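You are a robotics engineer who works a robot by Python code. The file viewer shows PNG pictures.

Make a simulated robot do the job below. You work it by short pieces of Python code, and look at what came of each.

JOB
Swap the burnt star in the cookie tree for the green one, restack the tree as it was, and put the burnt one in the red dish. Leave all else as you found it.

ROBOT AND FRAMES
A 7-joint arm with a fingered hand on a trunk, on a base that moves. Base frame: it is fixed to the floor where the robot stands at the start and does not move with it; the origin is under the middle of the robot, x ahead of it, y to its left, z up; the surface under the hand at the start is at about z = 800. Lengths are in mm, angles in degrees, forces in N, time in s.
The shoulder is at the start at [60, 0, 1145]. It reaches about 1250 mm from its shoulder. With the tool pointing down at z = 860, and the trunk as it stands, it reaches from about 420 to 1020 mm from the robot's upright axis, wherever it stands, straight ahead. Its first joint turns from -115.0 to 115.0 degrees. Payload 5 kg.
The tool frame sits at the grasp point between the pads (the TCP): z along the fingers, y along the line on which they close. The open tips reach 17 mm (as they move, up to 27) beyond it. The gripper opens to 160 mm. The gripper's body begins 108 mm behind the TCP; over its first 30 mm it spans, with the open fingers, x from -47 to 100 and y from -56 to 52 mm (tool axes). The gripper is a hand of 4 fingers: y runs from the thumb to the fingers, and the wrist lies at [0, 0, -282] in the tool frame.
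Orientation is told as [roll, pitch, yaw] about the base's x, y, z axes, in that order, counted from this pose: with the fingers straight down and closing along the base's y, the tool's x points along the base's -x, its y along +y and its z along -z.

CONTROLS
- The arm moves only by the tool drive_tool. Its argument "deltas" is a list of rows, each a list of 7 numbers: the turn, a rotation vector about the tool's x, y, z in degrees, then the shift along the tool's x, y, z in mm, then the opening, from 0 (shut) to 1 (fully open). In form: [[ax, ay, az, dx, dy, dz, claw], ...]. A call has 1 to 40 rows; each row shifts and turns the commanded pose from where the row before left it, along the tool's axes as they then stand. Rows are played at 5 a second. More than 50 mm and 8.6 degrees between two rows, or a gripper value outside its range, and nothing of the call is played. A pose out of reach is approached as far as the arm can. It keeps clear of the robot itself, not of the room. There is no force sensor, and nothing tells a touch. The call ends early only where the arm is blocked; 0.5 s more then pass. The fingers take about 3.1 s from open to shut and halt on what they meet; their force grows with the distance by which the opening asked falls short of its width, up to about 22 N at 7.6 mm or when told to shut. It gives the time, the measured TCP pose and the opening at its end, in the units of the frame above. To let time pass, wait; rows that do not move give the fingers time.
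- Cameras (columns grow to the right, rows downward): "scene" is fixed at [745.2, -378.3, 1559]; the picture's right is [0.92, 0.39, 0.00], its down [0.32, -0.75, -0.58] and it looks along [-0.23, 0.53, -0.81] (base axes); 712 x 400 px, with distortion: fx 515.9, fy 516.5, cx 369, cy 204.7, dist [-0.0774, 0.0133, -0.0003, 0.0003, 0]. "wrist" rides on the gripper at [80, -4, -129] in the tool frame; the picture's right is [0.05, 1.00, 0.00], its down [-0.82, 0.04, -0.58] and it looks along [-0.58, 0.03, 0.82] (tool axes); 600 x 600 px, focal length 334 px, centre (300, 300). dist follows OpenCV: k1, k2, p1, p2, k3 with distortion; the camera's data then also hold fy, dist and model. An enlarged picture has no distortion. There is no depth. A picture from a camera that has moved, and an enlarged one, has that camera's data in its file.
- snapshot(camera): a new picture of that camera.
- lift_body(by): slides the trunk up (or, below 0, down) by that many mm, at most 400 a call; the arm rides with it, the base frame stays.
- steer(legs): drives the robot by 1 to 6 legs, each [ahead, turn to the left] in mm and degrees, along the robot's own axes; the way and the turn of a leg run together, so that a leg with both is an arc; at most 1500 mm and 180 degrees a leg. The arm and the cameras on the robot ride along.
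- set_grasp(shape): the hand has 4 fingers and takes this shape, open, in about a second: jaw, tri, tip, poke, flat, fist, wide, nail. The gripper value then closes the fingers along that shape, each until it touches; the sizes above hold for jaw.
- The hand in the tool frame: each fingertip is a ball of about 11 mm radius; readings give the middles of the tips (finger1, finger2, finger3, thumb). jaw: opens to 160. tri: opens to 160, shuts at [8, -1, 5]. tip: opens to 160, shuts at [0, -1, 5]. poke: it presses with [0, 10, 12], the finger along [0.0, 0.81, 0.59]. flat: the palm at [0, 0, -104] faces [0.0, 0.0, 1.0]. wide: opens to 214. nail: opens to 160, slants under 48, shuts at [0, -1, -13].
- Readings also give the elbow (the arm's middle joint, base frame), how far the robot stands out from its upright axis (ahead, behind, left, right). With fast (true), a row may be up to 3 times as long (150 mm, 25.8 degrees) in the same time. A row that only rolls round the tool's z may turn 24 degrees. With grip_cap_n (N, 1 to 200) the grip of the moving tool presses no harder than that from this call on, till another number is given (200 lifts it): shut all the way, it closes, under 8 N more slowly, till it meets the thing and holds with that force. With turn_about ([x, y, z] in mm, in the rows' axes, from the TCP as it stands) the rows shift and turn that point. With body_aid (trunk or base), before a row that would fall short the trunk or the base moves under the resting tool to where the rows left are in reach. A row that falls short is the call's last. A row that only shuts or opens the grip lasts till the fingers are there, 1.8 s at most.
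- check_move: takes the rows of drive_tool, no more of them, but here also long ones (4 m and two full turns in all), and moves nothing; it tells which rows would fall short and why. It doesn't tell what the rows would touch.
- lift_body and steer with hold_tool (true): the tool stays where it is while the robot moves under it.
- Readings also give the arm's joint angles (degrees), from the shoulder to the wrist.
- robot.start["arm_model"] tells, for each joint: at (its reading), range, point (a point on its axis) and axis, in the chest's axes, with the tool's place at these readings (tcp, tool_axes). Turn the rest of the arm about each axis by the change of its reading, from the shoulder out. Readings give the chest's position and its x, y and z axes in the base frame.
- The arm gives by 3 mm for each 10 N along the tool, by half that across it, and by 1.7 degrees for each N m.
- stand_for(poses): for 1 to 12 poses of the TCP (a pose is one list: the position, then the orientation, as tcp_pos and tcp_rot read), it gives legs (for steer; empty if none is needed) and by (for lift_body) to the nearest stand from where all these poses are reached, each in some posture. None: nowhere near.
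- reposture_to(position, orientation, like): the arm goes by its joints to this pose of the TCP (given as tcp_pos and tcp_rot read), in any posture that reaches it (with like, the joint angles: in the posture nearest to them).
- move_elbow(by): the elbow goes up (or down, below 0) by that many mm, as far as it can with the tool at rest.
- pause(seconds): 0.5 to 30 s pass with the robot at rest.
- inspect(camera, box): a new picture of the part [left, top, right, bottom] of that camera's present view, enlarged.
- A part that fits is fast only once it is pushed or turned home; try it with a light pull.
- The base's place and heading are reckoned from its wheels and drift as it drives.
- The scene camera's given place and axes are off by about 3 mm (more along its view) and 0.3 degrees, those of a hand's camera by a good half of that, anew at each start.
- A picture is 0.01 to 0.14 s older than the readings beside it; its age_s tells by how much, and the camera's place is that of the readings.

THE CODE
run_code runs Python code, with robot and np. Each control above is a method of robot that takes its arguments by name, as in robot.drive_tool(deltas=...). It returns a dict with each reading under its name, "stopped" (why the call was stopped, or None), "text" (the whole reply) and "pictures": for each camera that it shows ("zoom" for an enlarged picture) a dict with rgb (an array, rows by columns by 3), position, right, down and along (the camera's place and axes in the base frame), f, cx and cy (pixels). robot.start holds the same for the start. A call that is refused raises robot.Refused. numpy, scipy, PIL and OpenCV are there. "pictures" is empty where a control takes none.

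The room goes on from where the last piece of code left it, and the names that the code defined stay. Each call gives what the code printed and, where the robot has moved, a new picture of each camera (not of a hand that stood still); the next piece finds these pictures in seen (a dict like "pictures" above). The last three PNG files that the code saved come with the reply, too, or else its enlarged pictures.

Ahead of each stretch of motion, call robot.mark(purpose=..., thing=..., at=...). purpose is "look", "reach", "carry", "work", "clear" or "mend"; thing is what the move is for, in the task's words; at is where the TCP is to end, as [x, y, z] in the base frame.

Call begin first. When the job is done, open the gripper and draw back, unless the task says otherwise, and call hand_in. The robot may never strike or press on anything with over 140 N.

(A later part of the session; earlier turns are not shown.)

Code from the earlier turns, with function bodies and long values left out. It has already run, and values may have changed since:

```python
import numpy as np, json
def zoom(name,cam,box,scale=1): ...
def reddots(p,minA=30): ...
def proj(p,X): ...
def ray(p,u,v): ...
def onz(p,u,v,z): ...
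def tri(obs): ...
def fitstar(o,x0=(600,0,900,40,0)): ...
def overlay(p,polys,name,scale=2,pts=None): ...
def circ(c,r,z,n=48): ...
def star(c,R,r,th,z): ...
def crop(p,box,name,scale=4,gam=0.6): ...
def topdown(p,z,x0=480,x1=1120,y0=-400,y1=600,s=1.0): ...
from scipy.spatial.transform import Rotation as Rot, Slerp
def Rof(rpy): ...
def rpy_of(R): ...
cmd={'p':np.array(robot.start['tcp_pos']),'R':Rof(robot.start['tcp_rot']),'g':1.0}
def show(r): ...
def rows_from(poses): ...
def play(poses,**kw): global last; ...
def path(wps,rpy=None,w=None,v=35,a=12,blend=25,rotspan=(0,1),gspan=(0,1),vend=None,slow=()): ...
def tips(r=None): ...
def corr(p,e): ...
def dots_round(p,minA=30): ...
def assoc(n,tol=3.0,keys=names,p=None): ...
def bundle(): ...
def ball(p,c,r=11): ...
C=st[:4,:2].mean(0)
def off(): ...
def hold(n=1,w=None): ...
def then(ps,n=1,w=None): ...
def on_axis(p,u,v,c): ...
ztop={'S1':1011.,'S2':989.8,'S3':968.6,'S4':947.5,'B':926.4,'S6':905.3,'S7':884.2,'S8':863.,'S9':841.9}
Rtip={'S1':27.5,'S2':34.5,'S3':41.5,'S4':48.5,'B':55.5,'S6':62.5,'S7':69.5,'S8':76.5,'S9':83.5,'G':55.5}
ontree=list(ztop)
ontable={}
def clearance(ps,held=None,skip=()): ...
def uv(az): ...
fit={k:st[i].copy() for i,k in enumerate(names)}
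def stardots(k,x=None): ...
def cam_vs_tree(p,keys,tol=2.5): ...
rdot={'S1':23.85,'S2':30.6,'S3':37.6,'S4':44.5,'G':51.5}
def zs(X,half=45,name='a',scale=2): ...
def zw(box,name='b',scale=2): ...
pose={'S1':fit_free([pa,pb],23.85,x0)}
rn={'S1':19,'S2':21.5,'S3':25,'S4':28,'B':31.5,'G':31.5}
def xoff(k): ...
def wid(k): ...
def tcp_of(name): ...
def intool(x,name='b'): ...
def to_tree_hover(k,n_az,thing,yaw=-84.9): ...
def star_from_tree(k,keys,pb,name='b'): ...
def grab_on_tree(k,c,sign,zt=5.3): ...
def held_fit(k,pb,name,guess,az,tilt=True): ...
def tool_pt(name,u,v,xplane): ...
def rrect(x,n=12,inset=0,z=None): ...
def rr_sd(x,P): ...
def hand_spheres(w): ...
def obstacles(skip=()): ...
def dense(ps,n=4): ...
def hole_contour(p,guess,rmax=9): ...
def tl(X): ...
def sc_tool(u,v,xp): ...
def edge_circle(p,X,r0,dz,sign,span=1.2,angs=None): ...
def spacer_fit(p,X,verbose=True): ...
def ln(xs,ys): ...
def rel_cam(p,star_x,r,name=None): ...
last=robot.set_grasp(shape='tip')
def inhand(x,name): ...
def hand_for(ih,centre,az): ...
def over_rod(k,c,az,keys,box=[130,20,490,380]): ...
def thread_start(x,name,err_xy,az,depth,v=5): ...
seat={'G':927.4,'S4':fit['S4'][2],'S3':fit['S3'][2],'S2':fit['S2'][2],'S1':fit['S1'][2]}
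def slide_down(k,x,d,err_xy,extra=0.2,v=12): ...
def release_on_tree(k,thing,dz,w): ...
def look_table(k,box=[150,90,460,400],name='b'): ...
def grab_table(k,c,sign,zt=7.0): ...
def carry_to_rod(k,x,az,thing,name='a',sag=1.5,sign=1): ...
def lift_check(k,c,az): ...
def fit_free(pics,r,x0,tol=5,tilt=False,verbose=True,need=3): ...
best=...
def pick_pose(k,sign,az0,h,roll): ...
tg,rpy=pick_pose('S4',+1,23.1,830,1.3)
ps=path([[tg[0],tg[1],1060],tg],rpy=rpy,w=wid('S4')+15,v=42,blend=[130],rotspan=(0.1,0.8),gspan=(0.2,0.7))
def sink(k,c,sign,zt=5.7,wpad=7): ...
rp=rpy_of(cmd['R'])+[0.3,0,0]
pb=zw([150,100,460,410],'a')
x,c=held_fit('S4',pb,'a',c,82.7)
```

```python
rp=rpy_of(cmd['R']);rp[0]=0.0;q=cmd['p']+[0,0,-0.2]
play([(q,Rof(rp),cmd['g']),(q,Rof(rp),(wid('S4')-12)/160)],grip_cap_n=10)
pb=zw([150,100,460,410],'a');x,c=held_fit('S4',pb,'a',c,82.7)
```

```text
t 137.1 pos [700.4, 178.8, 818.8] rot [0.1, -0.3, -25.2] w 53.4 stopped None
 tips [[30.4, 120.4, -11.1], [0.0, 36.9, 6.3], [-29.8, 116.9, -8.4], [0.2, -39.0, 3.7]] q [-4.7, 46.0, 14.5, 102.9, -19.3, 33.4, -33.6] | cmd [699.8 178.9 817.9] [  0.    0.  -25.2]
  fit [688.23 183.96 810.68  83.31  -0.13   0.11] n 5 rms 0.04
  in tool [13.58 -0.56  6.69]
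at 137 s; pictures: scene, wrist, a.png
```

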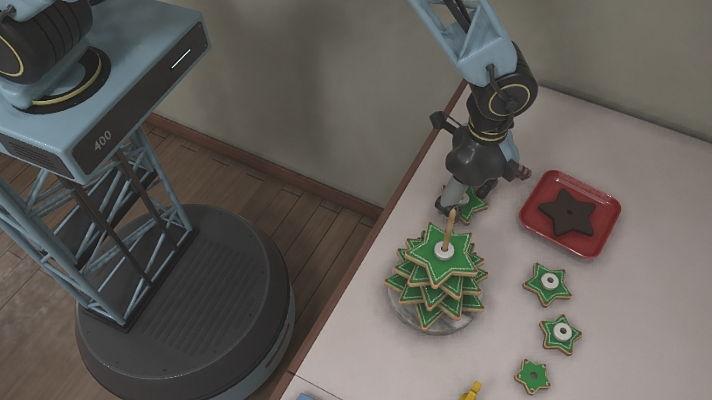

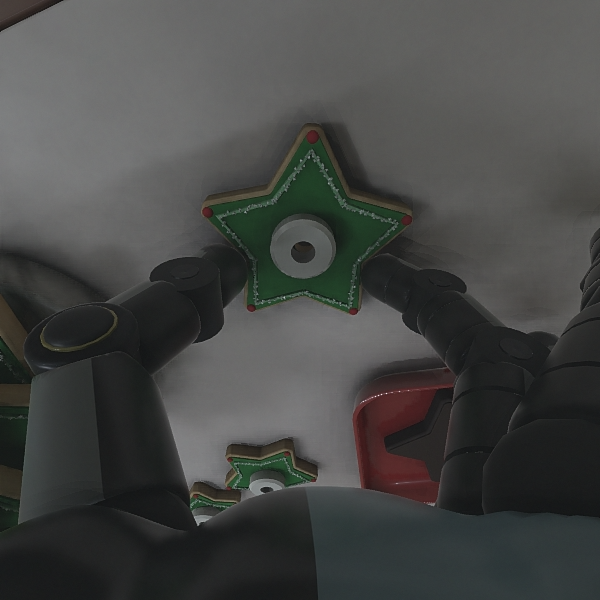

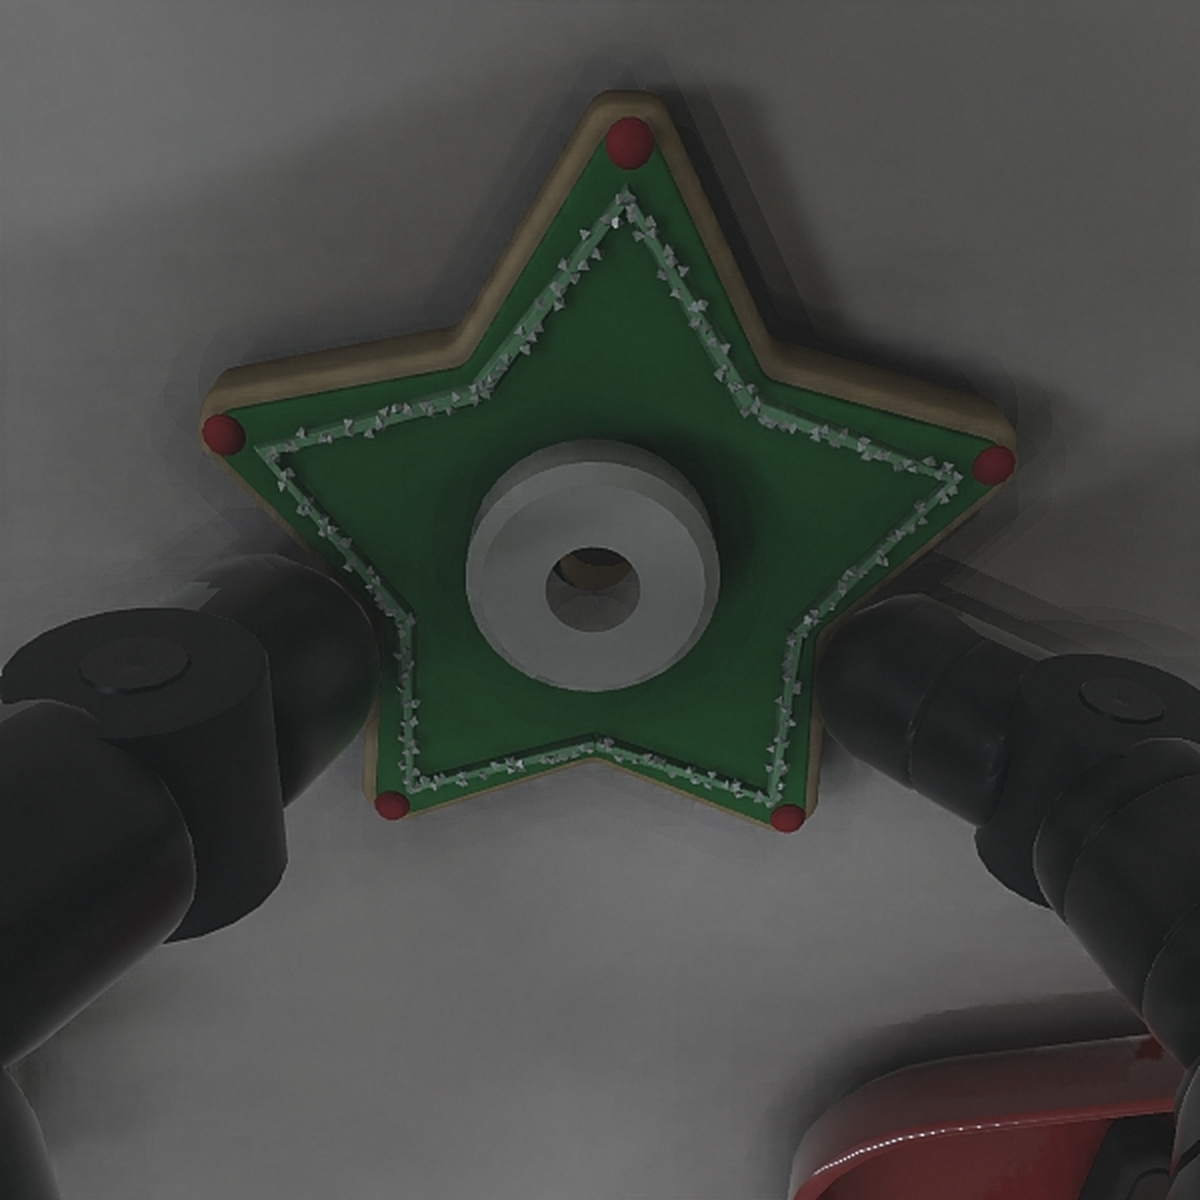

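```python
def lift_check(k,c,az,w0,pre=0):
    ps=hold(pre)+path([cmd['p']+[0,0,14]],v=6,a=3)
    play(ps)
    pb=zw([150,100,460,410],'a')
    try: x,c2=held_fit(k,pb,'a',c,az)
    except RuntimeError as e: print(e);return False,None,c
    ok=abs(c2[2]-c[2])<1.5 and np.hypot(x[4],x[5])<4.5 and abs(last['width']-w0)<3;print('  holds',ok);return ok,x,c2
robot.mark(purpose='carry',thing='fourth star with its spacer',at=[703,-13,955])
ok,x,c=lift_check('S4',c,83.3,51.5,pre=3)
```

```text
t 138.8 pos [700.8, 179.3, 829.6] rot [0.0, -0.3, -25.2] w 52.4 stopped None
 tips [[30.5, 94.7, 4.1], [0.1, 36.0, 6.5], [-30.1, 96.5, 4.3], [-0.3, -38.8, 3.9]] q [-4.5, 44.9, 14.9, 103.1, -18.9, 34.4, -33.9] | cmd [699.8 178.9 831.9] [  0.    0.  -25.2]
  fit [688.81 183.05 822.89  83.27  -0.82  -1.11] n 5 rms 0.04
  in tool [13.55 -0.69  7.14]
  holds True
at 139 s; pictures: scene, wrist, a.png
```

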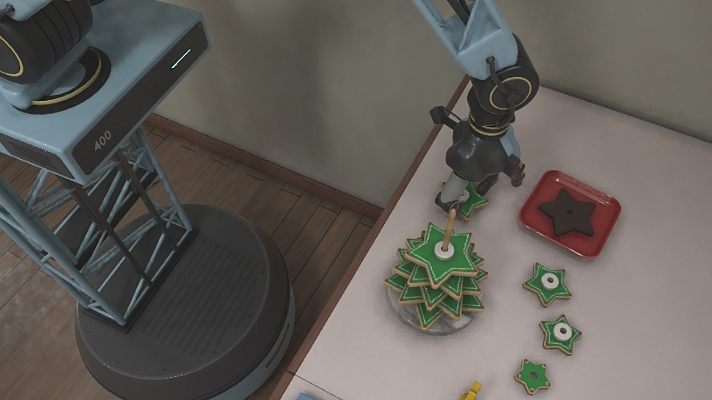

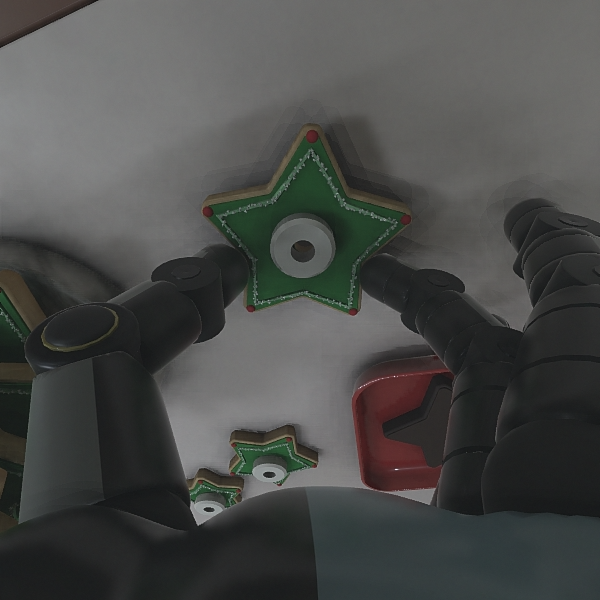

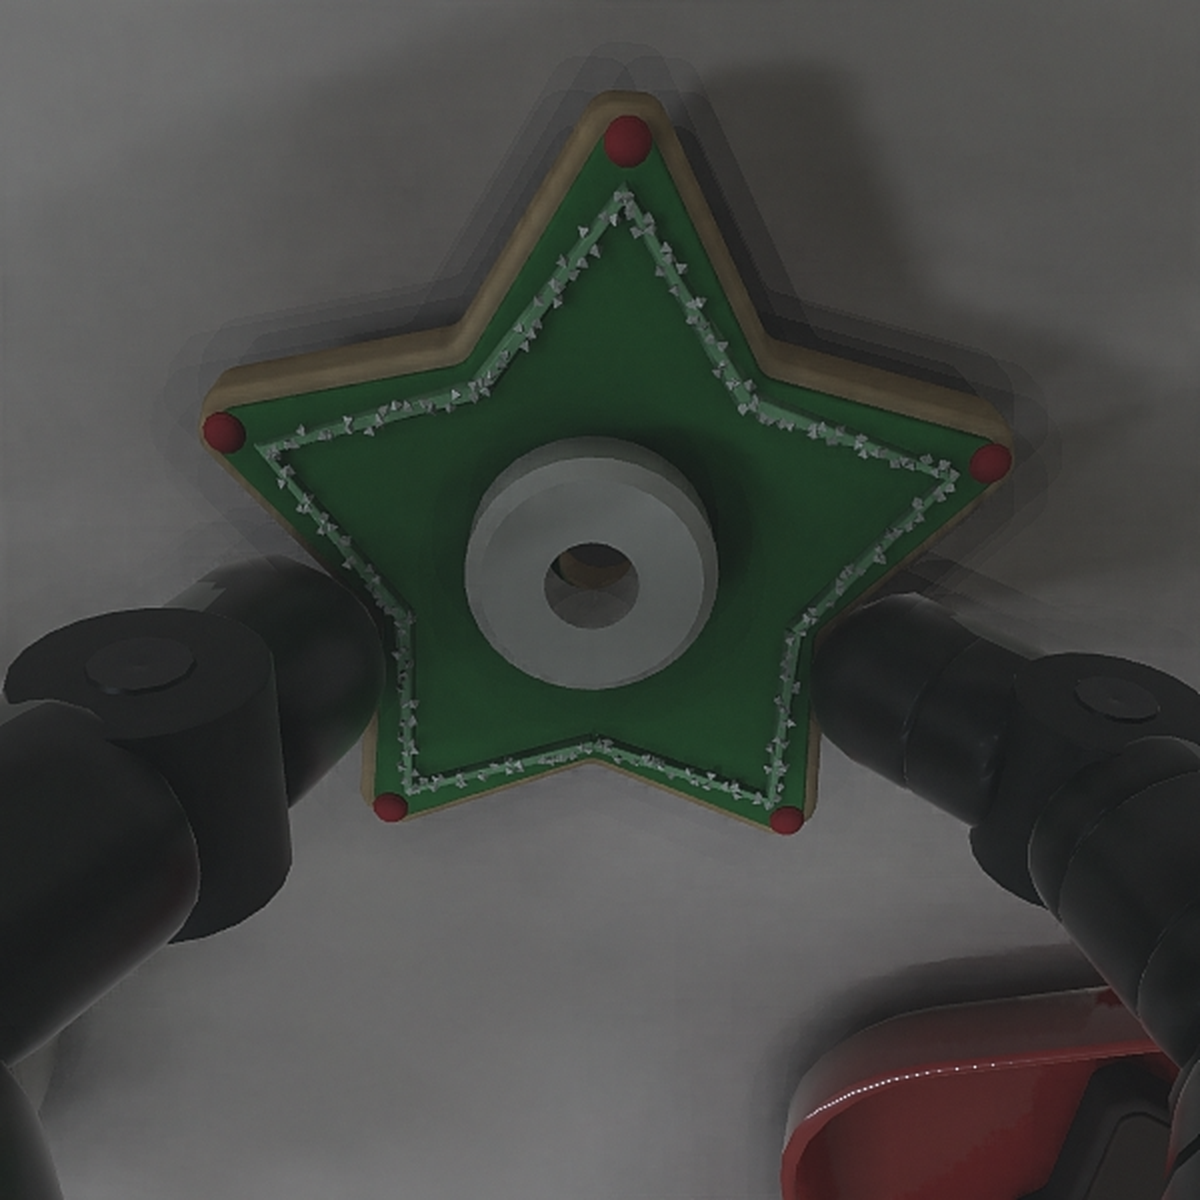

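```python
ps=carry_to_rod('S4',x,23.1,'fourth star with its spacer',sag=0.4)
r=play(ps)
low=['G','S6','S7','S8','S9']
x,c,err,d=over_rod('S4',c,23.1,low)
pc=zw([255,200,355,300],'c');h=hole_contour(pc,x[:3]+[0,2,9.4]);spoff=(h[0]-x[:3])[:2];print('spacer off',spoff.round(2),h[1])
```

```text
to [ 702.3  -14.5 1058.8] [  0.32   1.47 -85.35]
   17 {'rod': (9, 67), 'dish': (24, 0), 'S7': (38, 0), 'S8': (37, 0)}
t 142.7 pos [703.5, -13.8, 1057.1] rot [0.5, 1.4, -85.1] w 52.4 stopped None
 tips [[30.5, 94.7, 4.1], [0.1, 36.0, 6.5], [-30.1, 96.5, 4.3], [-0.3, -38.8, 3.9]] q [6.7, 24.7, 6.1, 102.2, -1.3, 52.9, -5.4] | cmd [ 702.3  -14.5 1058.8] [  0.3   1.5 -85.4]
  fit [ 700.75   -2.74 1049.31   23.39   -0.37   -0.35] n 5 rms 0.03
  in tool [13.42 -0.69  7.46]
  tree shift [-1.41 -1.37 -0.07] 12 0.1 | rod top minus hole bottom [-1.66  0.62 -6.38]
  fit [ 702.29   -2.   1049.98   23.6 ] n 3 rms 0.03
  scene: tree [ 0.13 -0.44  0.66] 4 star centre off the rod [-1.54  0.3 ]
spacer off [-1.6   1.31] 5.167216410653112
at 143 s; pictures: scene, wrist, b.png, a.png, c.png
```

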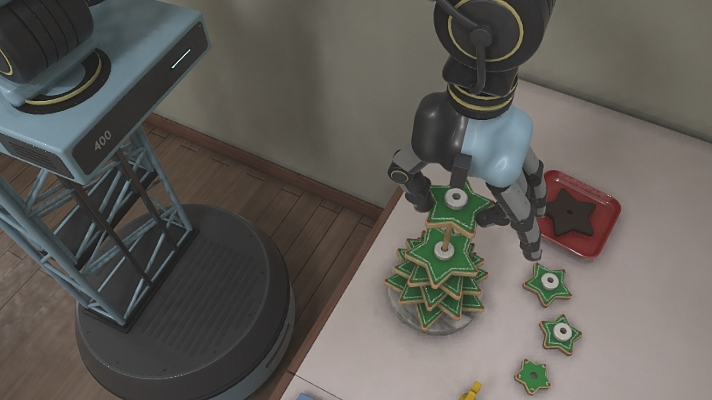

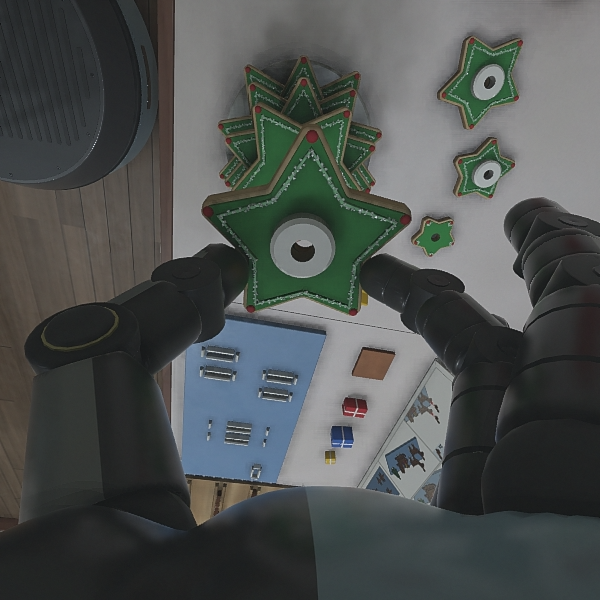

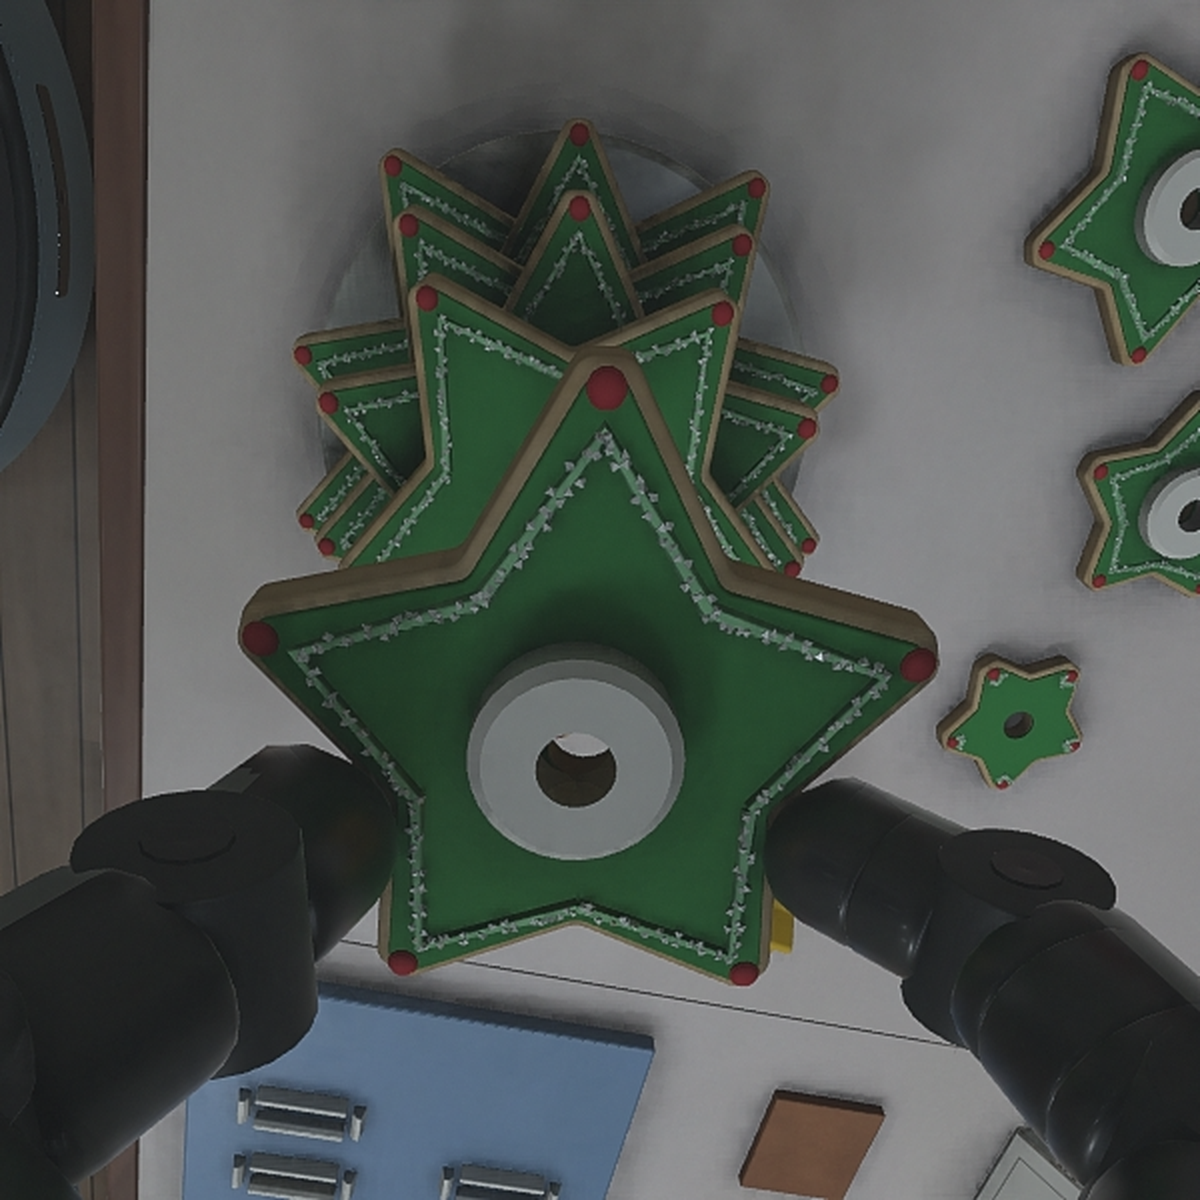

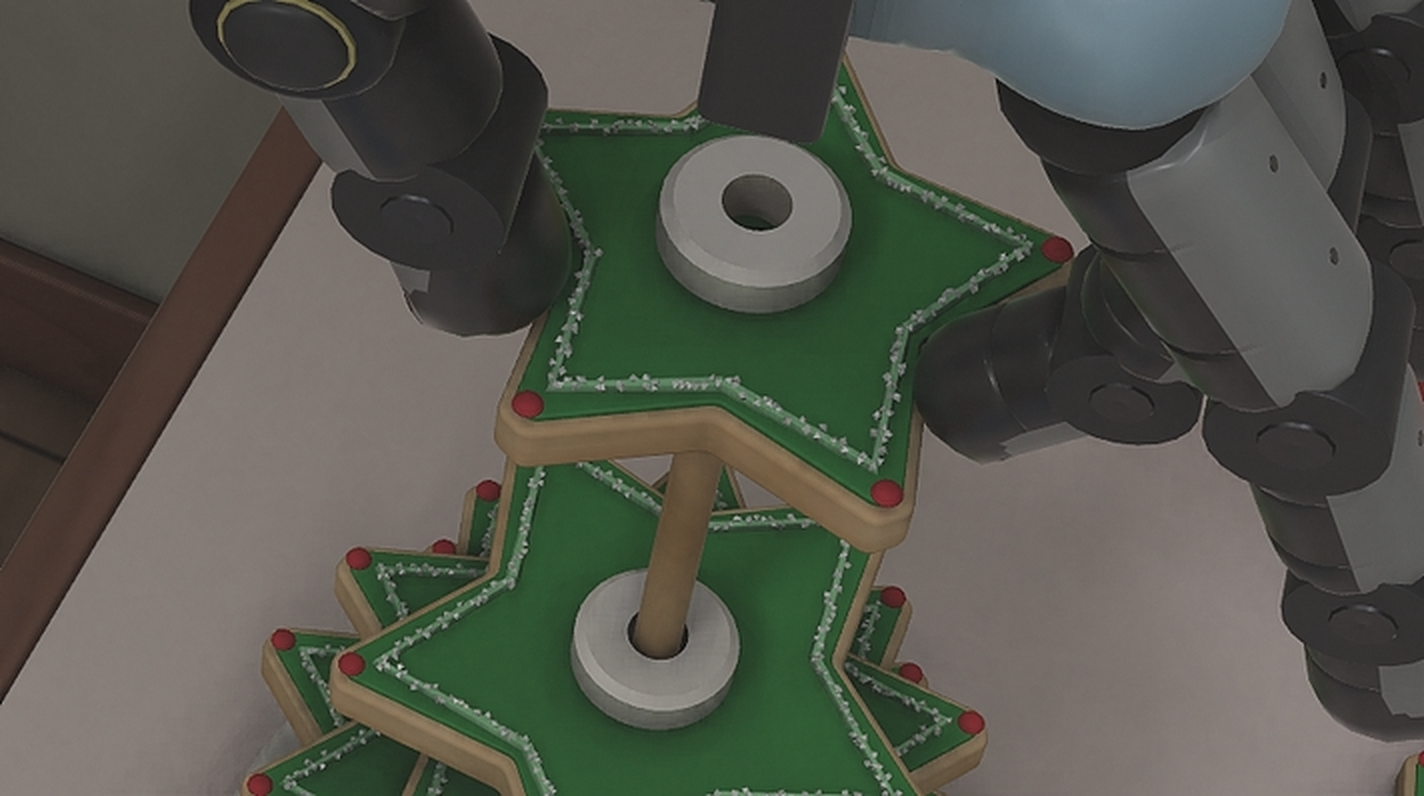

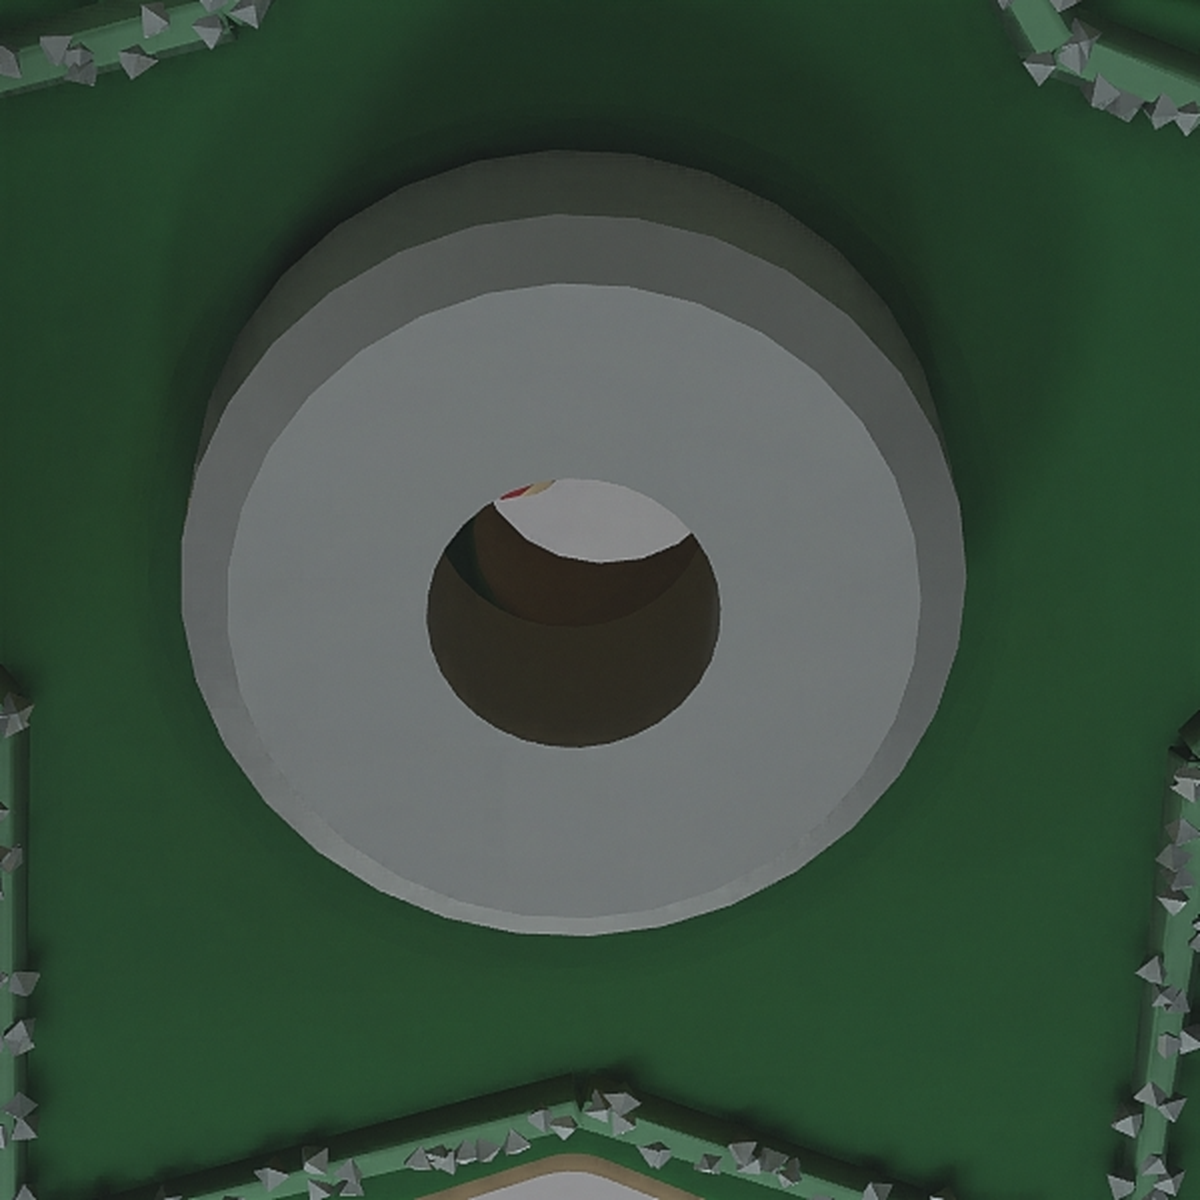

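```python
import inspect as _i
print(ontree,ontable,ztop,fit,pose,seat,Rtip,rn,rdot)
x,c,err,d=over_rod('S4',c,23.1,low)
```

```text
['S6', 'S7', 'S8', 'S9', 'sp', 'G'] {'top': (array([ 800., -150.]), 24, 861), 'S1': (array([882.64206933, -76.32750401]), 27.5, 814), 'S2': (array([902.84397539,   1.52996686]), 34.5, 821), 'S3': (array([867.22213916,  79.33245667]), 41.5, 821)} {'S1': 1011.0, 'S2': 989.8, 'S3': 968.6, 'S4': 947.5, 'B': 926.4, 'S6': 905.3, 'S7': 884.2, 'S8': 863.0, 'S9': 841.9, 'sp1': 997.5, 'sp': 934.1, 'G': 926.5} {'S1': array([ 700.58294349,   -0.81048319, 1011.88003116,   23.8358808 ,    3.15844118]), 'S2': array([700.56537799,  -0.82176452, 990.48947216,  30.58113393,   3.08794905]), 'S3': array([700.55372164,  -0.82612021, 969.49699811,  37.56168846,   3.12718245]), 'S4': array([700.57282574,  -0.81806358, 948.49801932,  44.54392133,   3.09512024]), 'S6': array([700.57582955,  -0.82143167, 906.29923352,  58.50795938,   3.10685415]), 'S7': array([700.58899845,  -0.82974743, 885.1668804 ,  65.52588931,   3.12053106]), 'S8': array([700.59316107,  -0.81457163, 863.96297651,  72.50494183,   3.11511202]), 'S9': array([700.59268844,  -0.8138099 , 842.80088956,  79.48837327,   3.11636927]), 'G': array([700.48151936,  -0.40340928, 927.52437224,  51.5       ,   3.21627647])} {'S1': array([882.64206933, -76.32750401, 811.68582089, 131.70412962]), 'S2': array([902.84397539,   1.52996686, 811.48034506,  21.751294  ]), 'S3': array([867.22213916,  79.33245667, 811.9420936 ,  59.7835792 ]), 'S4': array([688.55512061, 181.10782398, 811.56087232,  82.80701771]), 'G': array([699.94993465, 428.77245298, 812.12976157,  -6.69418075])} {'G': 927.4, 'S4': np.float64(948.4980193160899), 'S3': np.float64(969.496998107934), 'S2': np.float64(990.489472158014), 'S1': np.float64(1011.8800311640754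)} {'S1': 27.5, 'S2': 34.5, 'S3': 41.5, 'S4': 48.5, 'B': 55.5, 'S6': 62.5, 'S7': 69.5, 'S8': 76.5, 'S9': 83.5, 'G': 55.5, 'sp1': 14, 'sp': 14} {'S1': 19, 'S2': 21.5, 'S3': 25, 'S4': 28, 'B': 31.5, 'G': 31.5} {'S1': 23.85, 'S2': 30.6, 'S3': 37.6, 'S4': 44.5, 'G': 51.5}
  fit [ 700.73   -2.72 1049.38   23.38   -0.33   -0.3 ] n 5 rms 0.04
  in tool [13.44 -0.7   7.39]
  tree shift [-1.41 -1.37 -0.08] 13 0.11 | rod top minus hole bottom [-1.63  0.59 -6.46]
  fit [ 702.31   -2.12 1050.15   23.59] n 3 rms 0.03
  scene: tree [ 0.13 -0.39  0.56] 4 star centre off the rod [-1.56  0.4 ]
at 143 s; pictures: b.png, a.png
```

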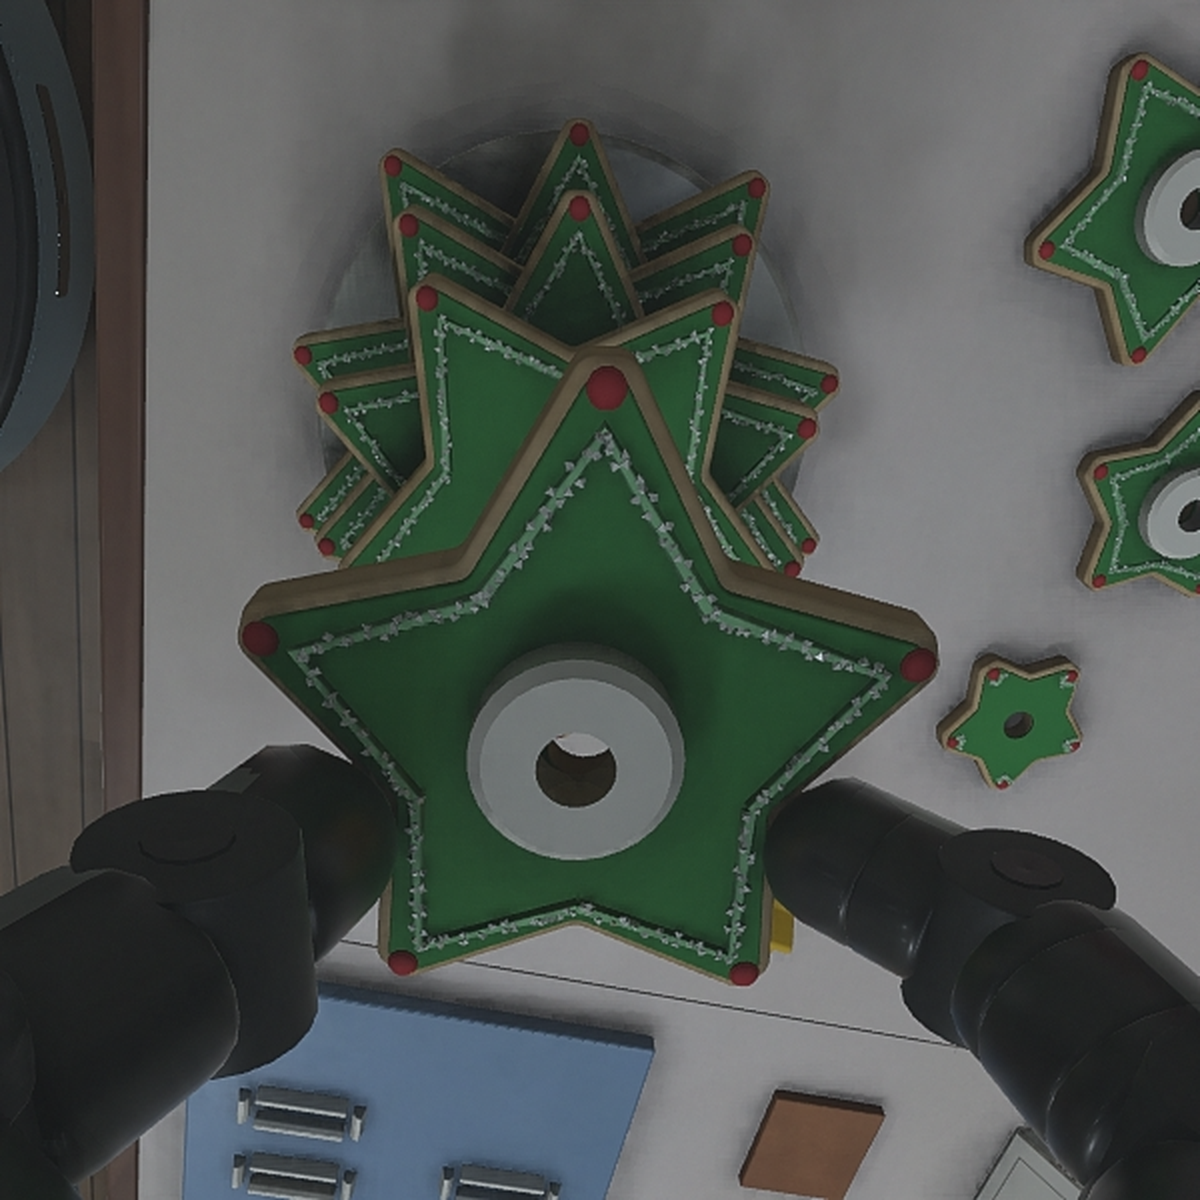

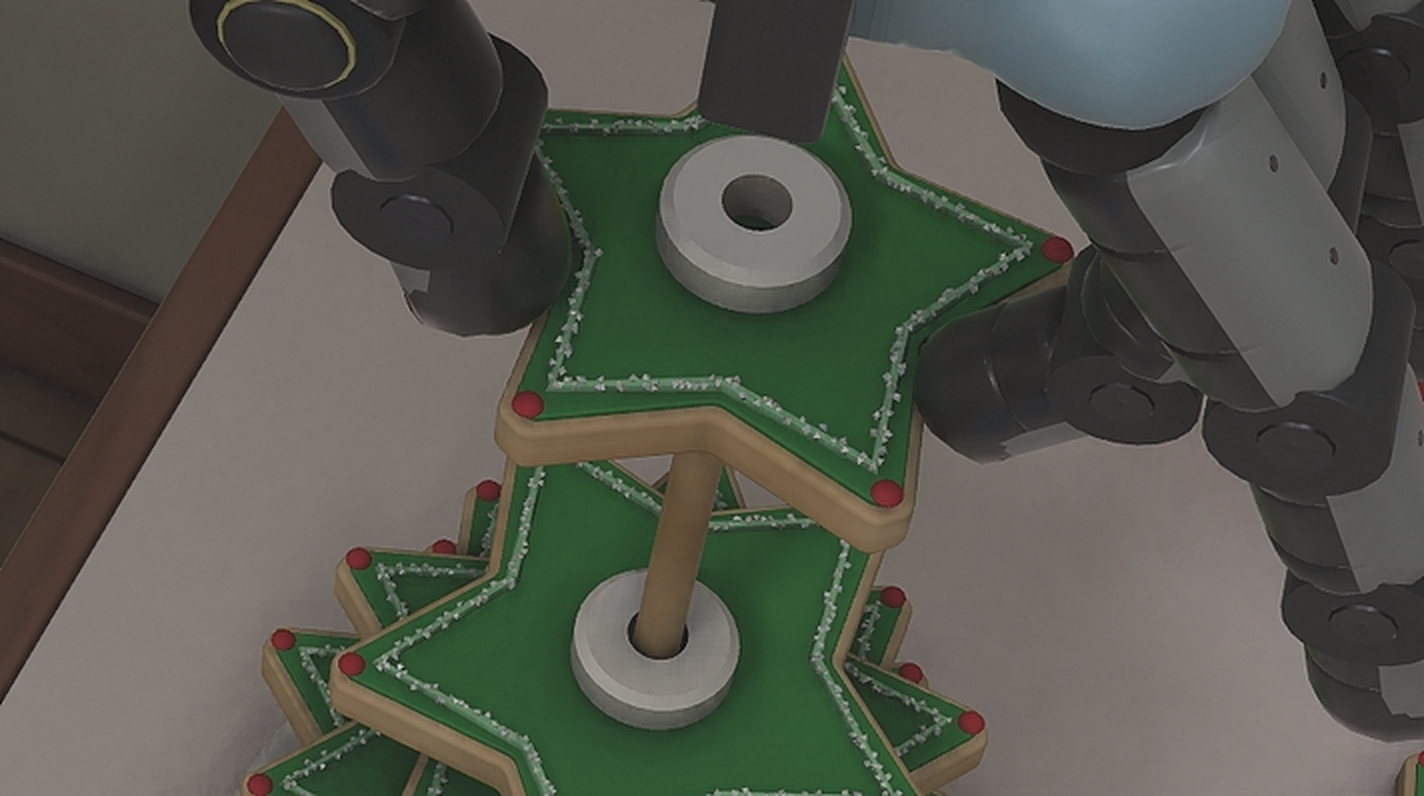

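```python
robot.mark(purpose='carry',thing='fourth star with its spacer',at=[701.2,-14.4,956])
play(thread_start(x,'b',np.array([-1.15,0.05]),23.1,38,v=4.5))
x,c,err,d=over_rod('S4',c,23.1,low)
```

```text
shift [-1.18  0.   -0.09] turn [ 0.33  0.3  -0.28]
t 145.2 pos [702.0, -14.1, 1019.4] rot [0.3, 1.8, -85.5] w 52.4 stopped None
 tips [[30.5, 94.7, 4.1], [0.1, 36.0, 6.5], [-30.1, 96.5, 4.3], [-0.3, -38.8, 3.9]] q [6.7, 27.1, 6.0, 103.9, -1.1, 49.1, -5.2] | cmd [ 701.1  -14.5 1020.7] [  0.    1.8 -85.6]
  fit [ 700.83   -1.55 1011.01   22.85    0.15    0.02] n 5 rms 0.05
  in tool [13.47 -0.72  7.35]
  tree shift [ 0.16 -0.76 -0.28] 11 0.1 | rod top minus hole bottom [-0.1  -0.06 31.71]
  fit [ 700.94   -1.41 1011.41   23.04] n 2 rms 0.0
Traceback (most recent call last):
  File "code77", line 3, in <module>
    x,c,err,d=over_rod('S4',c,23.1,low)
              ~~~~~~~~^^^^^^^^^^^^^^^^^
  File "code61", line 24, in over_rod
    xs=fit_free([pa],rdot[k],x[:4]-np.r_[d,0],tol=5);xs2=onz(pa,*proj(pa,xs[:3])[0],x[2]-d[2])
  File "code68", line 11, in fit_free
    if n<need: raise RuntimeError('star not found where expected (%d dots)'%n)
               ^^^^^^^^^^^^^^^^^^^^^^^^^^^^^^^^^^^^^^^^^^^^^^^^^^^^^^^^^^^^^^^
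RuntimeError: star not found where expected (2 dots)
at 145 s; pictures: scene, wrist, b.png, a.png
```

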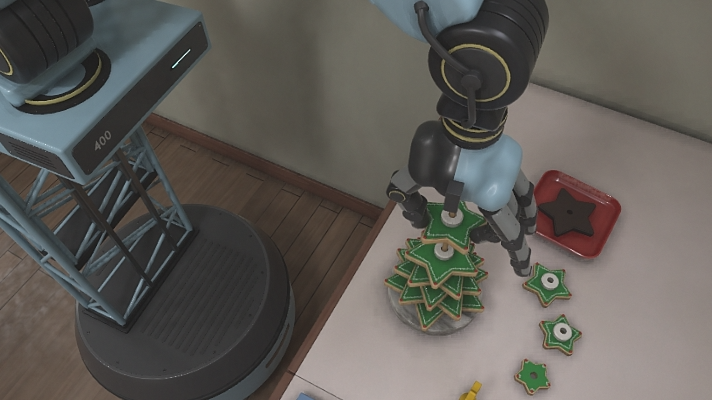

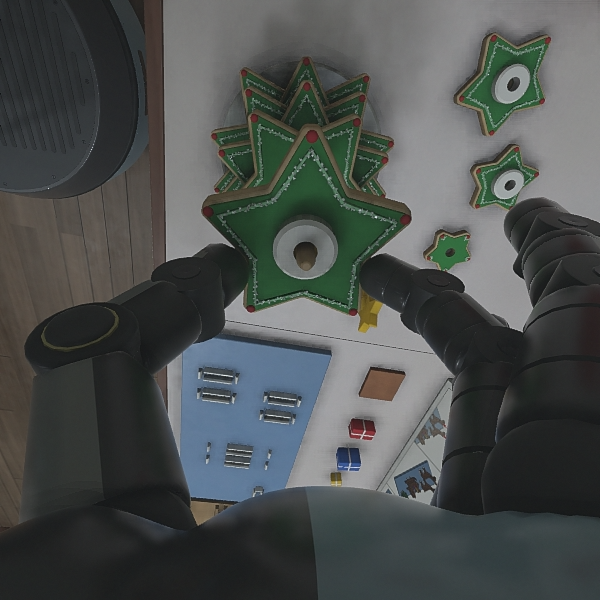

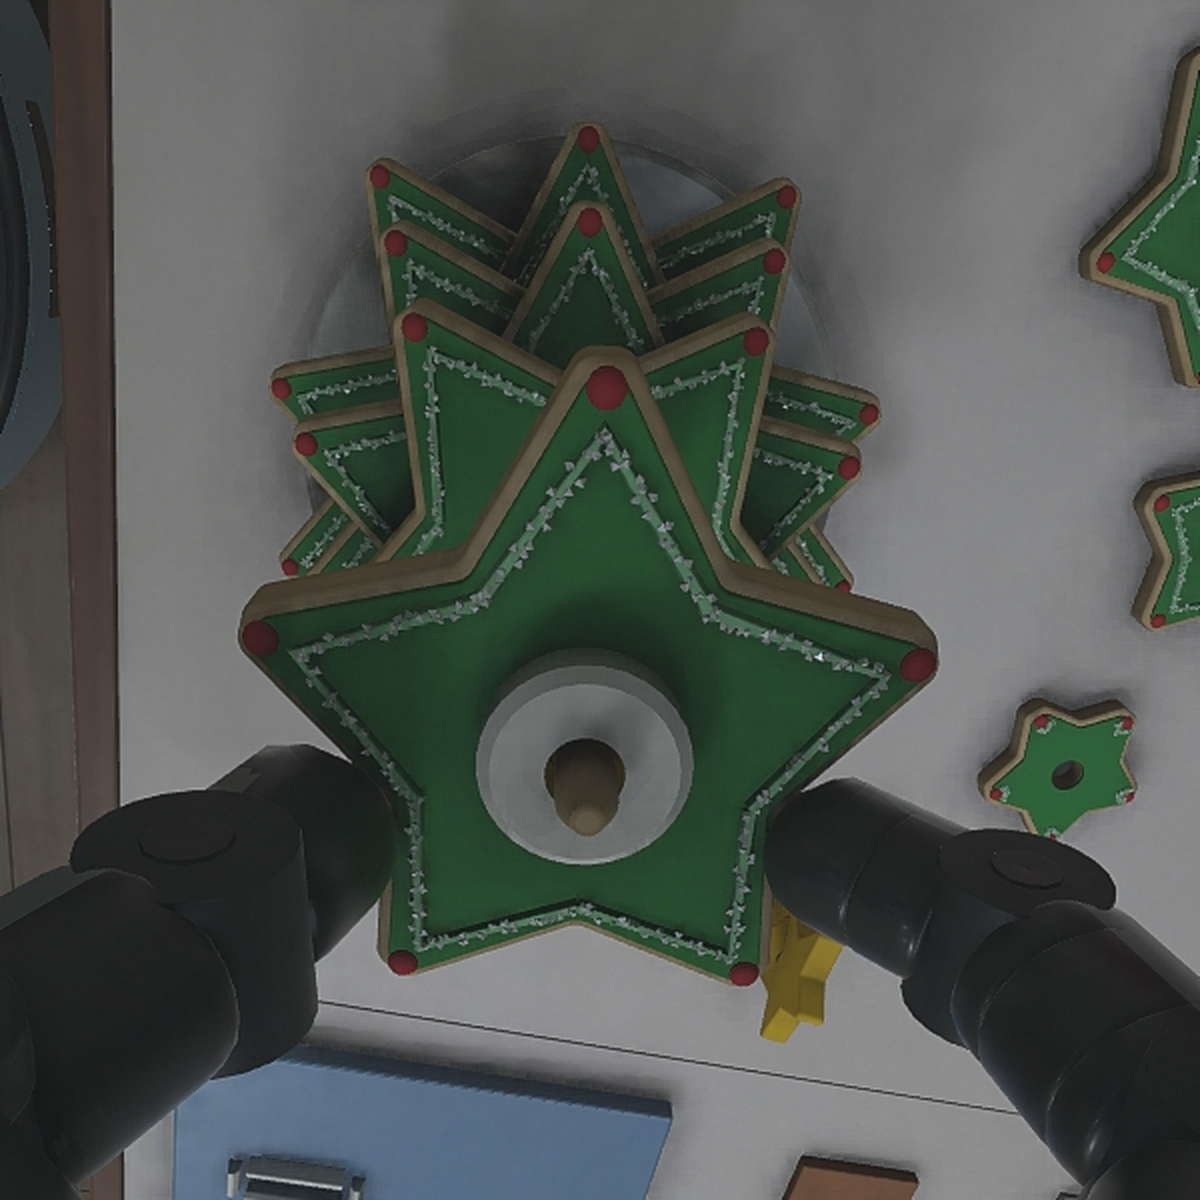

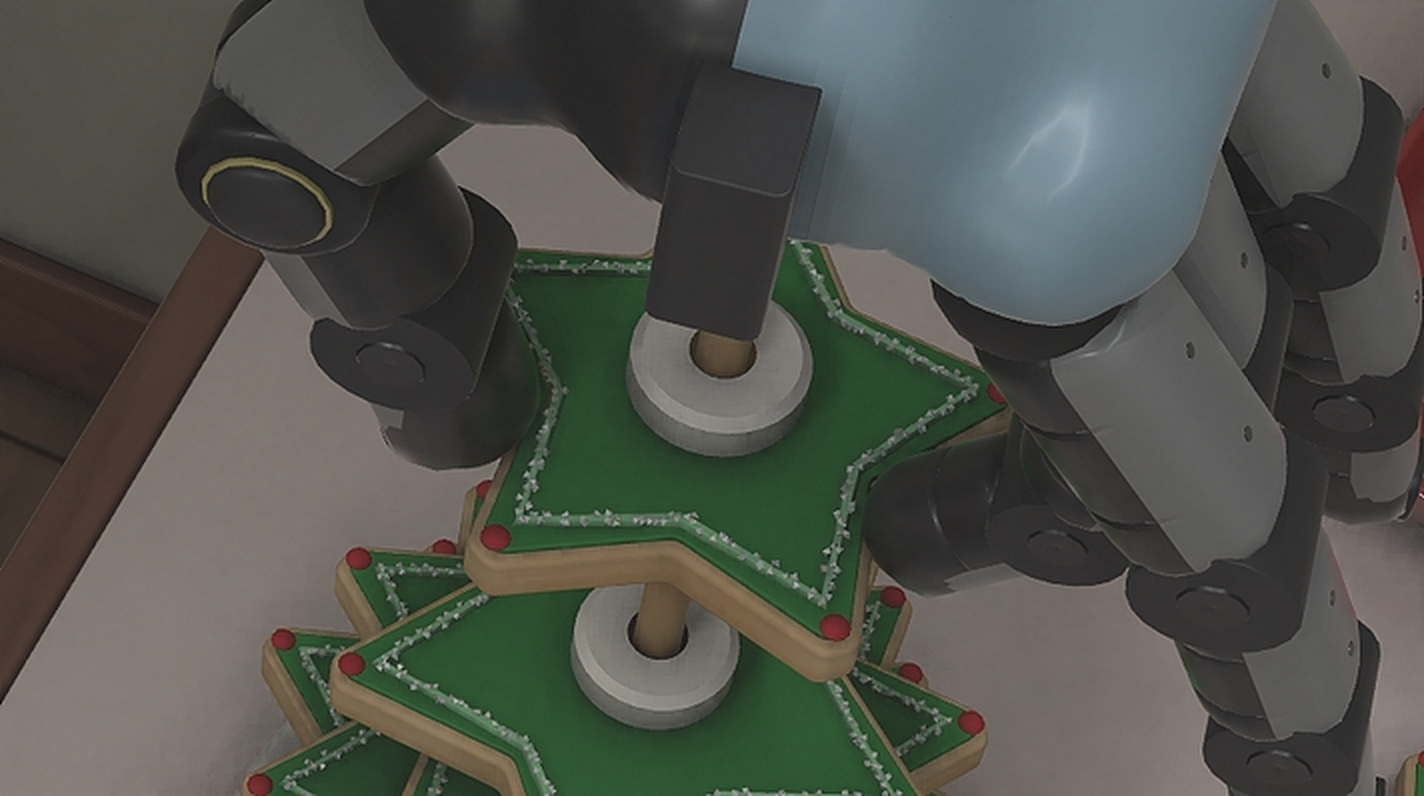

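```python
def over_rod(k,c,az,keys,box=[130,20,490,380]):
    pb=zw(box,'b');x,c=held_fit(k,pb,'b',c,az)
    d,n,e=cam_vs_tree(pb,keys,3.5);Rs=Rot.from_rotvec([x[4],x[5],0],degrees=True).as_matrix()
    bot=x[:3]+Rs@[0,0,-11.5];err=np.r_[C,1031.5]+d-bot
    print('  tree shift',d,n,e,'| rod top minus hole bottom',err.round(2),'| over seat',round(x[2]-d[2]-seat[k],2))
    pa=zs([700,0,min(1010,x[2])],48,'a')
    try:
        ds,n2,e2=cam_vs_tree(pa,keys,3.5)
        xs=fit_free([pa],rdot[k],x[:4]-np.r_[d,0],tol=5,need=2);xs2=onz(pa,*proj(pa,xs[:3])[0],x[2]-d[2])
        print('  scene: tree',ds,n2,'star centre off the rod',(C+ds[:2]-xs2[:2]).round(2))
    except Exception as ex: print('  scene fit failed:',ex)
    return x,c,err,d
x,c,err,d=over_rod('S4',c,23.1,low)
play(slide_down('S4',x,d,np.array([-0.1,0.0])))
x,c,err,d=over_rod('S4',c,23.1,low)
```

```text
fit [ 700.86   -1.59 1010.95   22.87    0.13    0.02] n 5 rms 0.04
  in tool [13.42 -0.69  7.41]
  tree shift [ 0.17 -0.77 -0.26] 11 0.1 | rod top minus hole bottom [-0.12 -0.03 31.79] | over seat 62.71
  fit [ 700.94   -1.52 1011.55   23.09] n 2 rms 0.01
  scene: tree [ 0.14 -0.44  0.63] 4 star centre off the rod [-0.2   0.02]
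  drop 62.9
t 147.2 pos [702.5, -14.1, 956.2] rot [0.3, 1.8, -85.5] w 52.4 stopped None
 tips [[30.5, 94.7, 4.1], [0.1, 36.0, 6.5], [-30.1, 96.5, 4.3], [-0.3, -38.8, 3.9]] q [6.4, 31.6, 5.6, 105.8, -1.5, 42.6, -5.1] | cmd [701.  -14.5 957.8] [  0.    1.8 -85.6]
  fit [701.53  -3.18 948.92  22.84   0.35  -0.03] n 5 rms 0.05
  in tool [13.39 -0.74  7.25]
  tree shift [ 0.6  -1.89  0.18] 10 0.15 | rod top minus hole bottom [-0.36  0.4  94.26] | over seat 0.25
  fit [700.98  -1.61 948.76  23.05] n 2 rms 0.0
  scene: tree [ 0.06 -0.3   0.46] 8 star centre off the rod [-0.35  0.48]
at 147 s; pictures: scene, wrist, b.png, a.png
```

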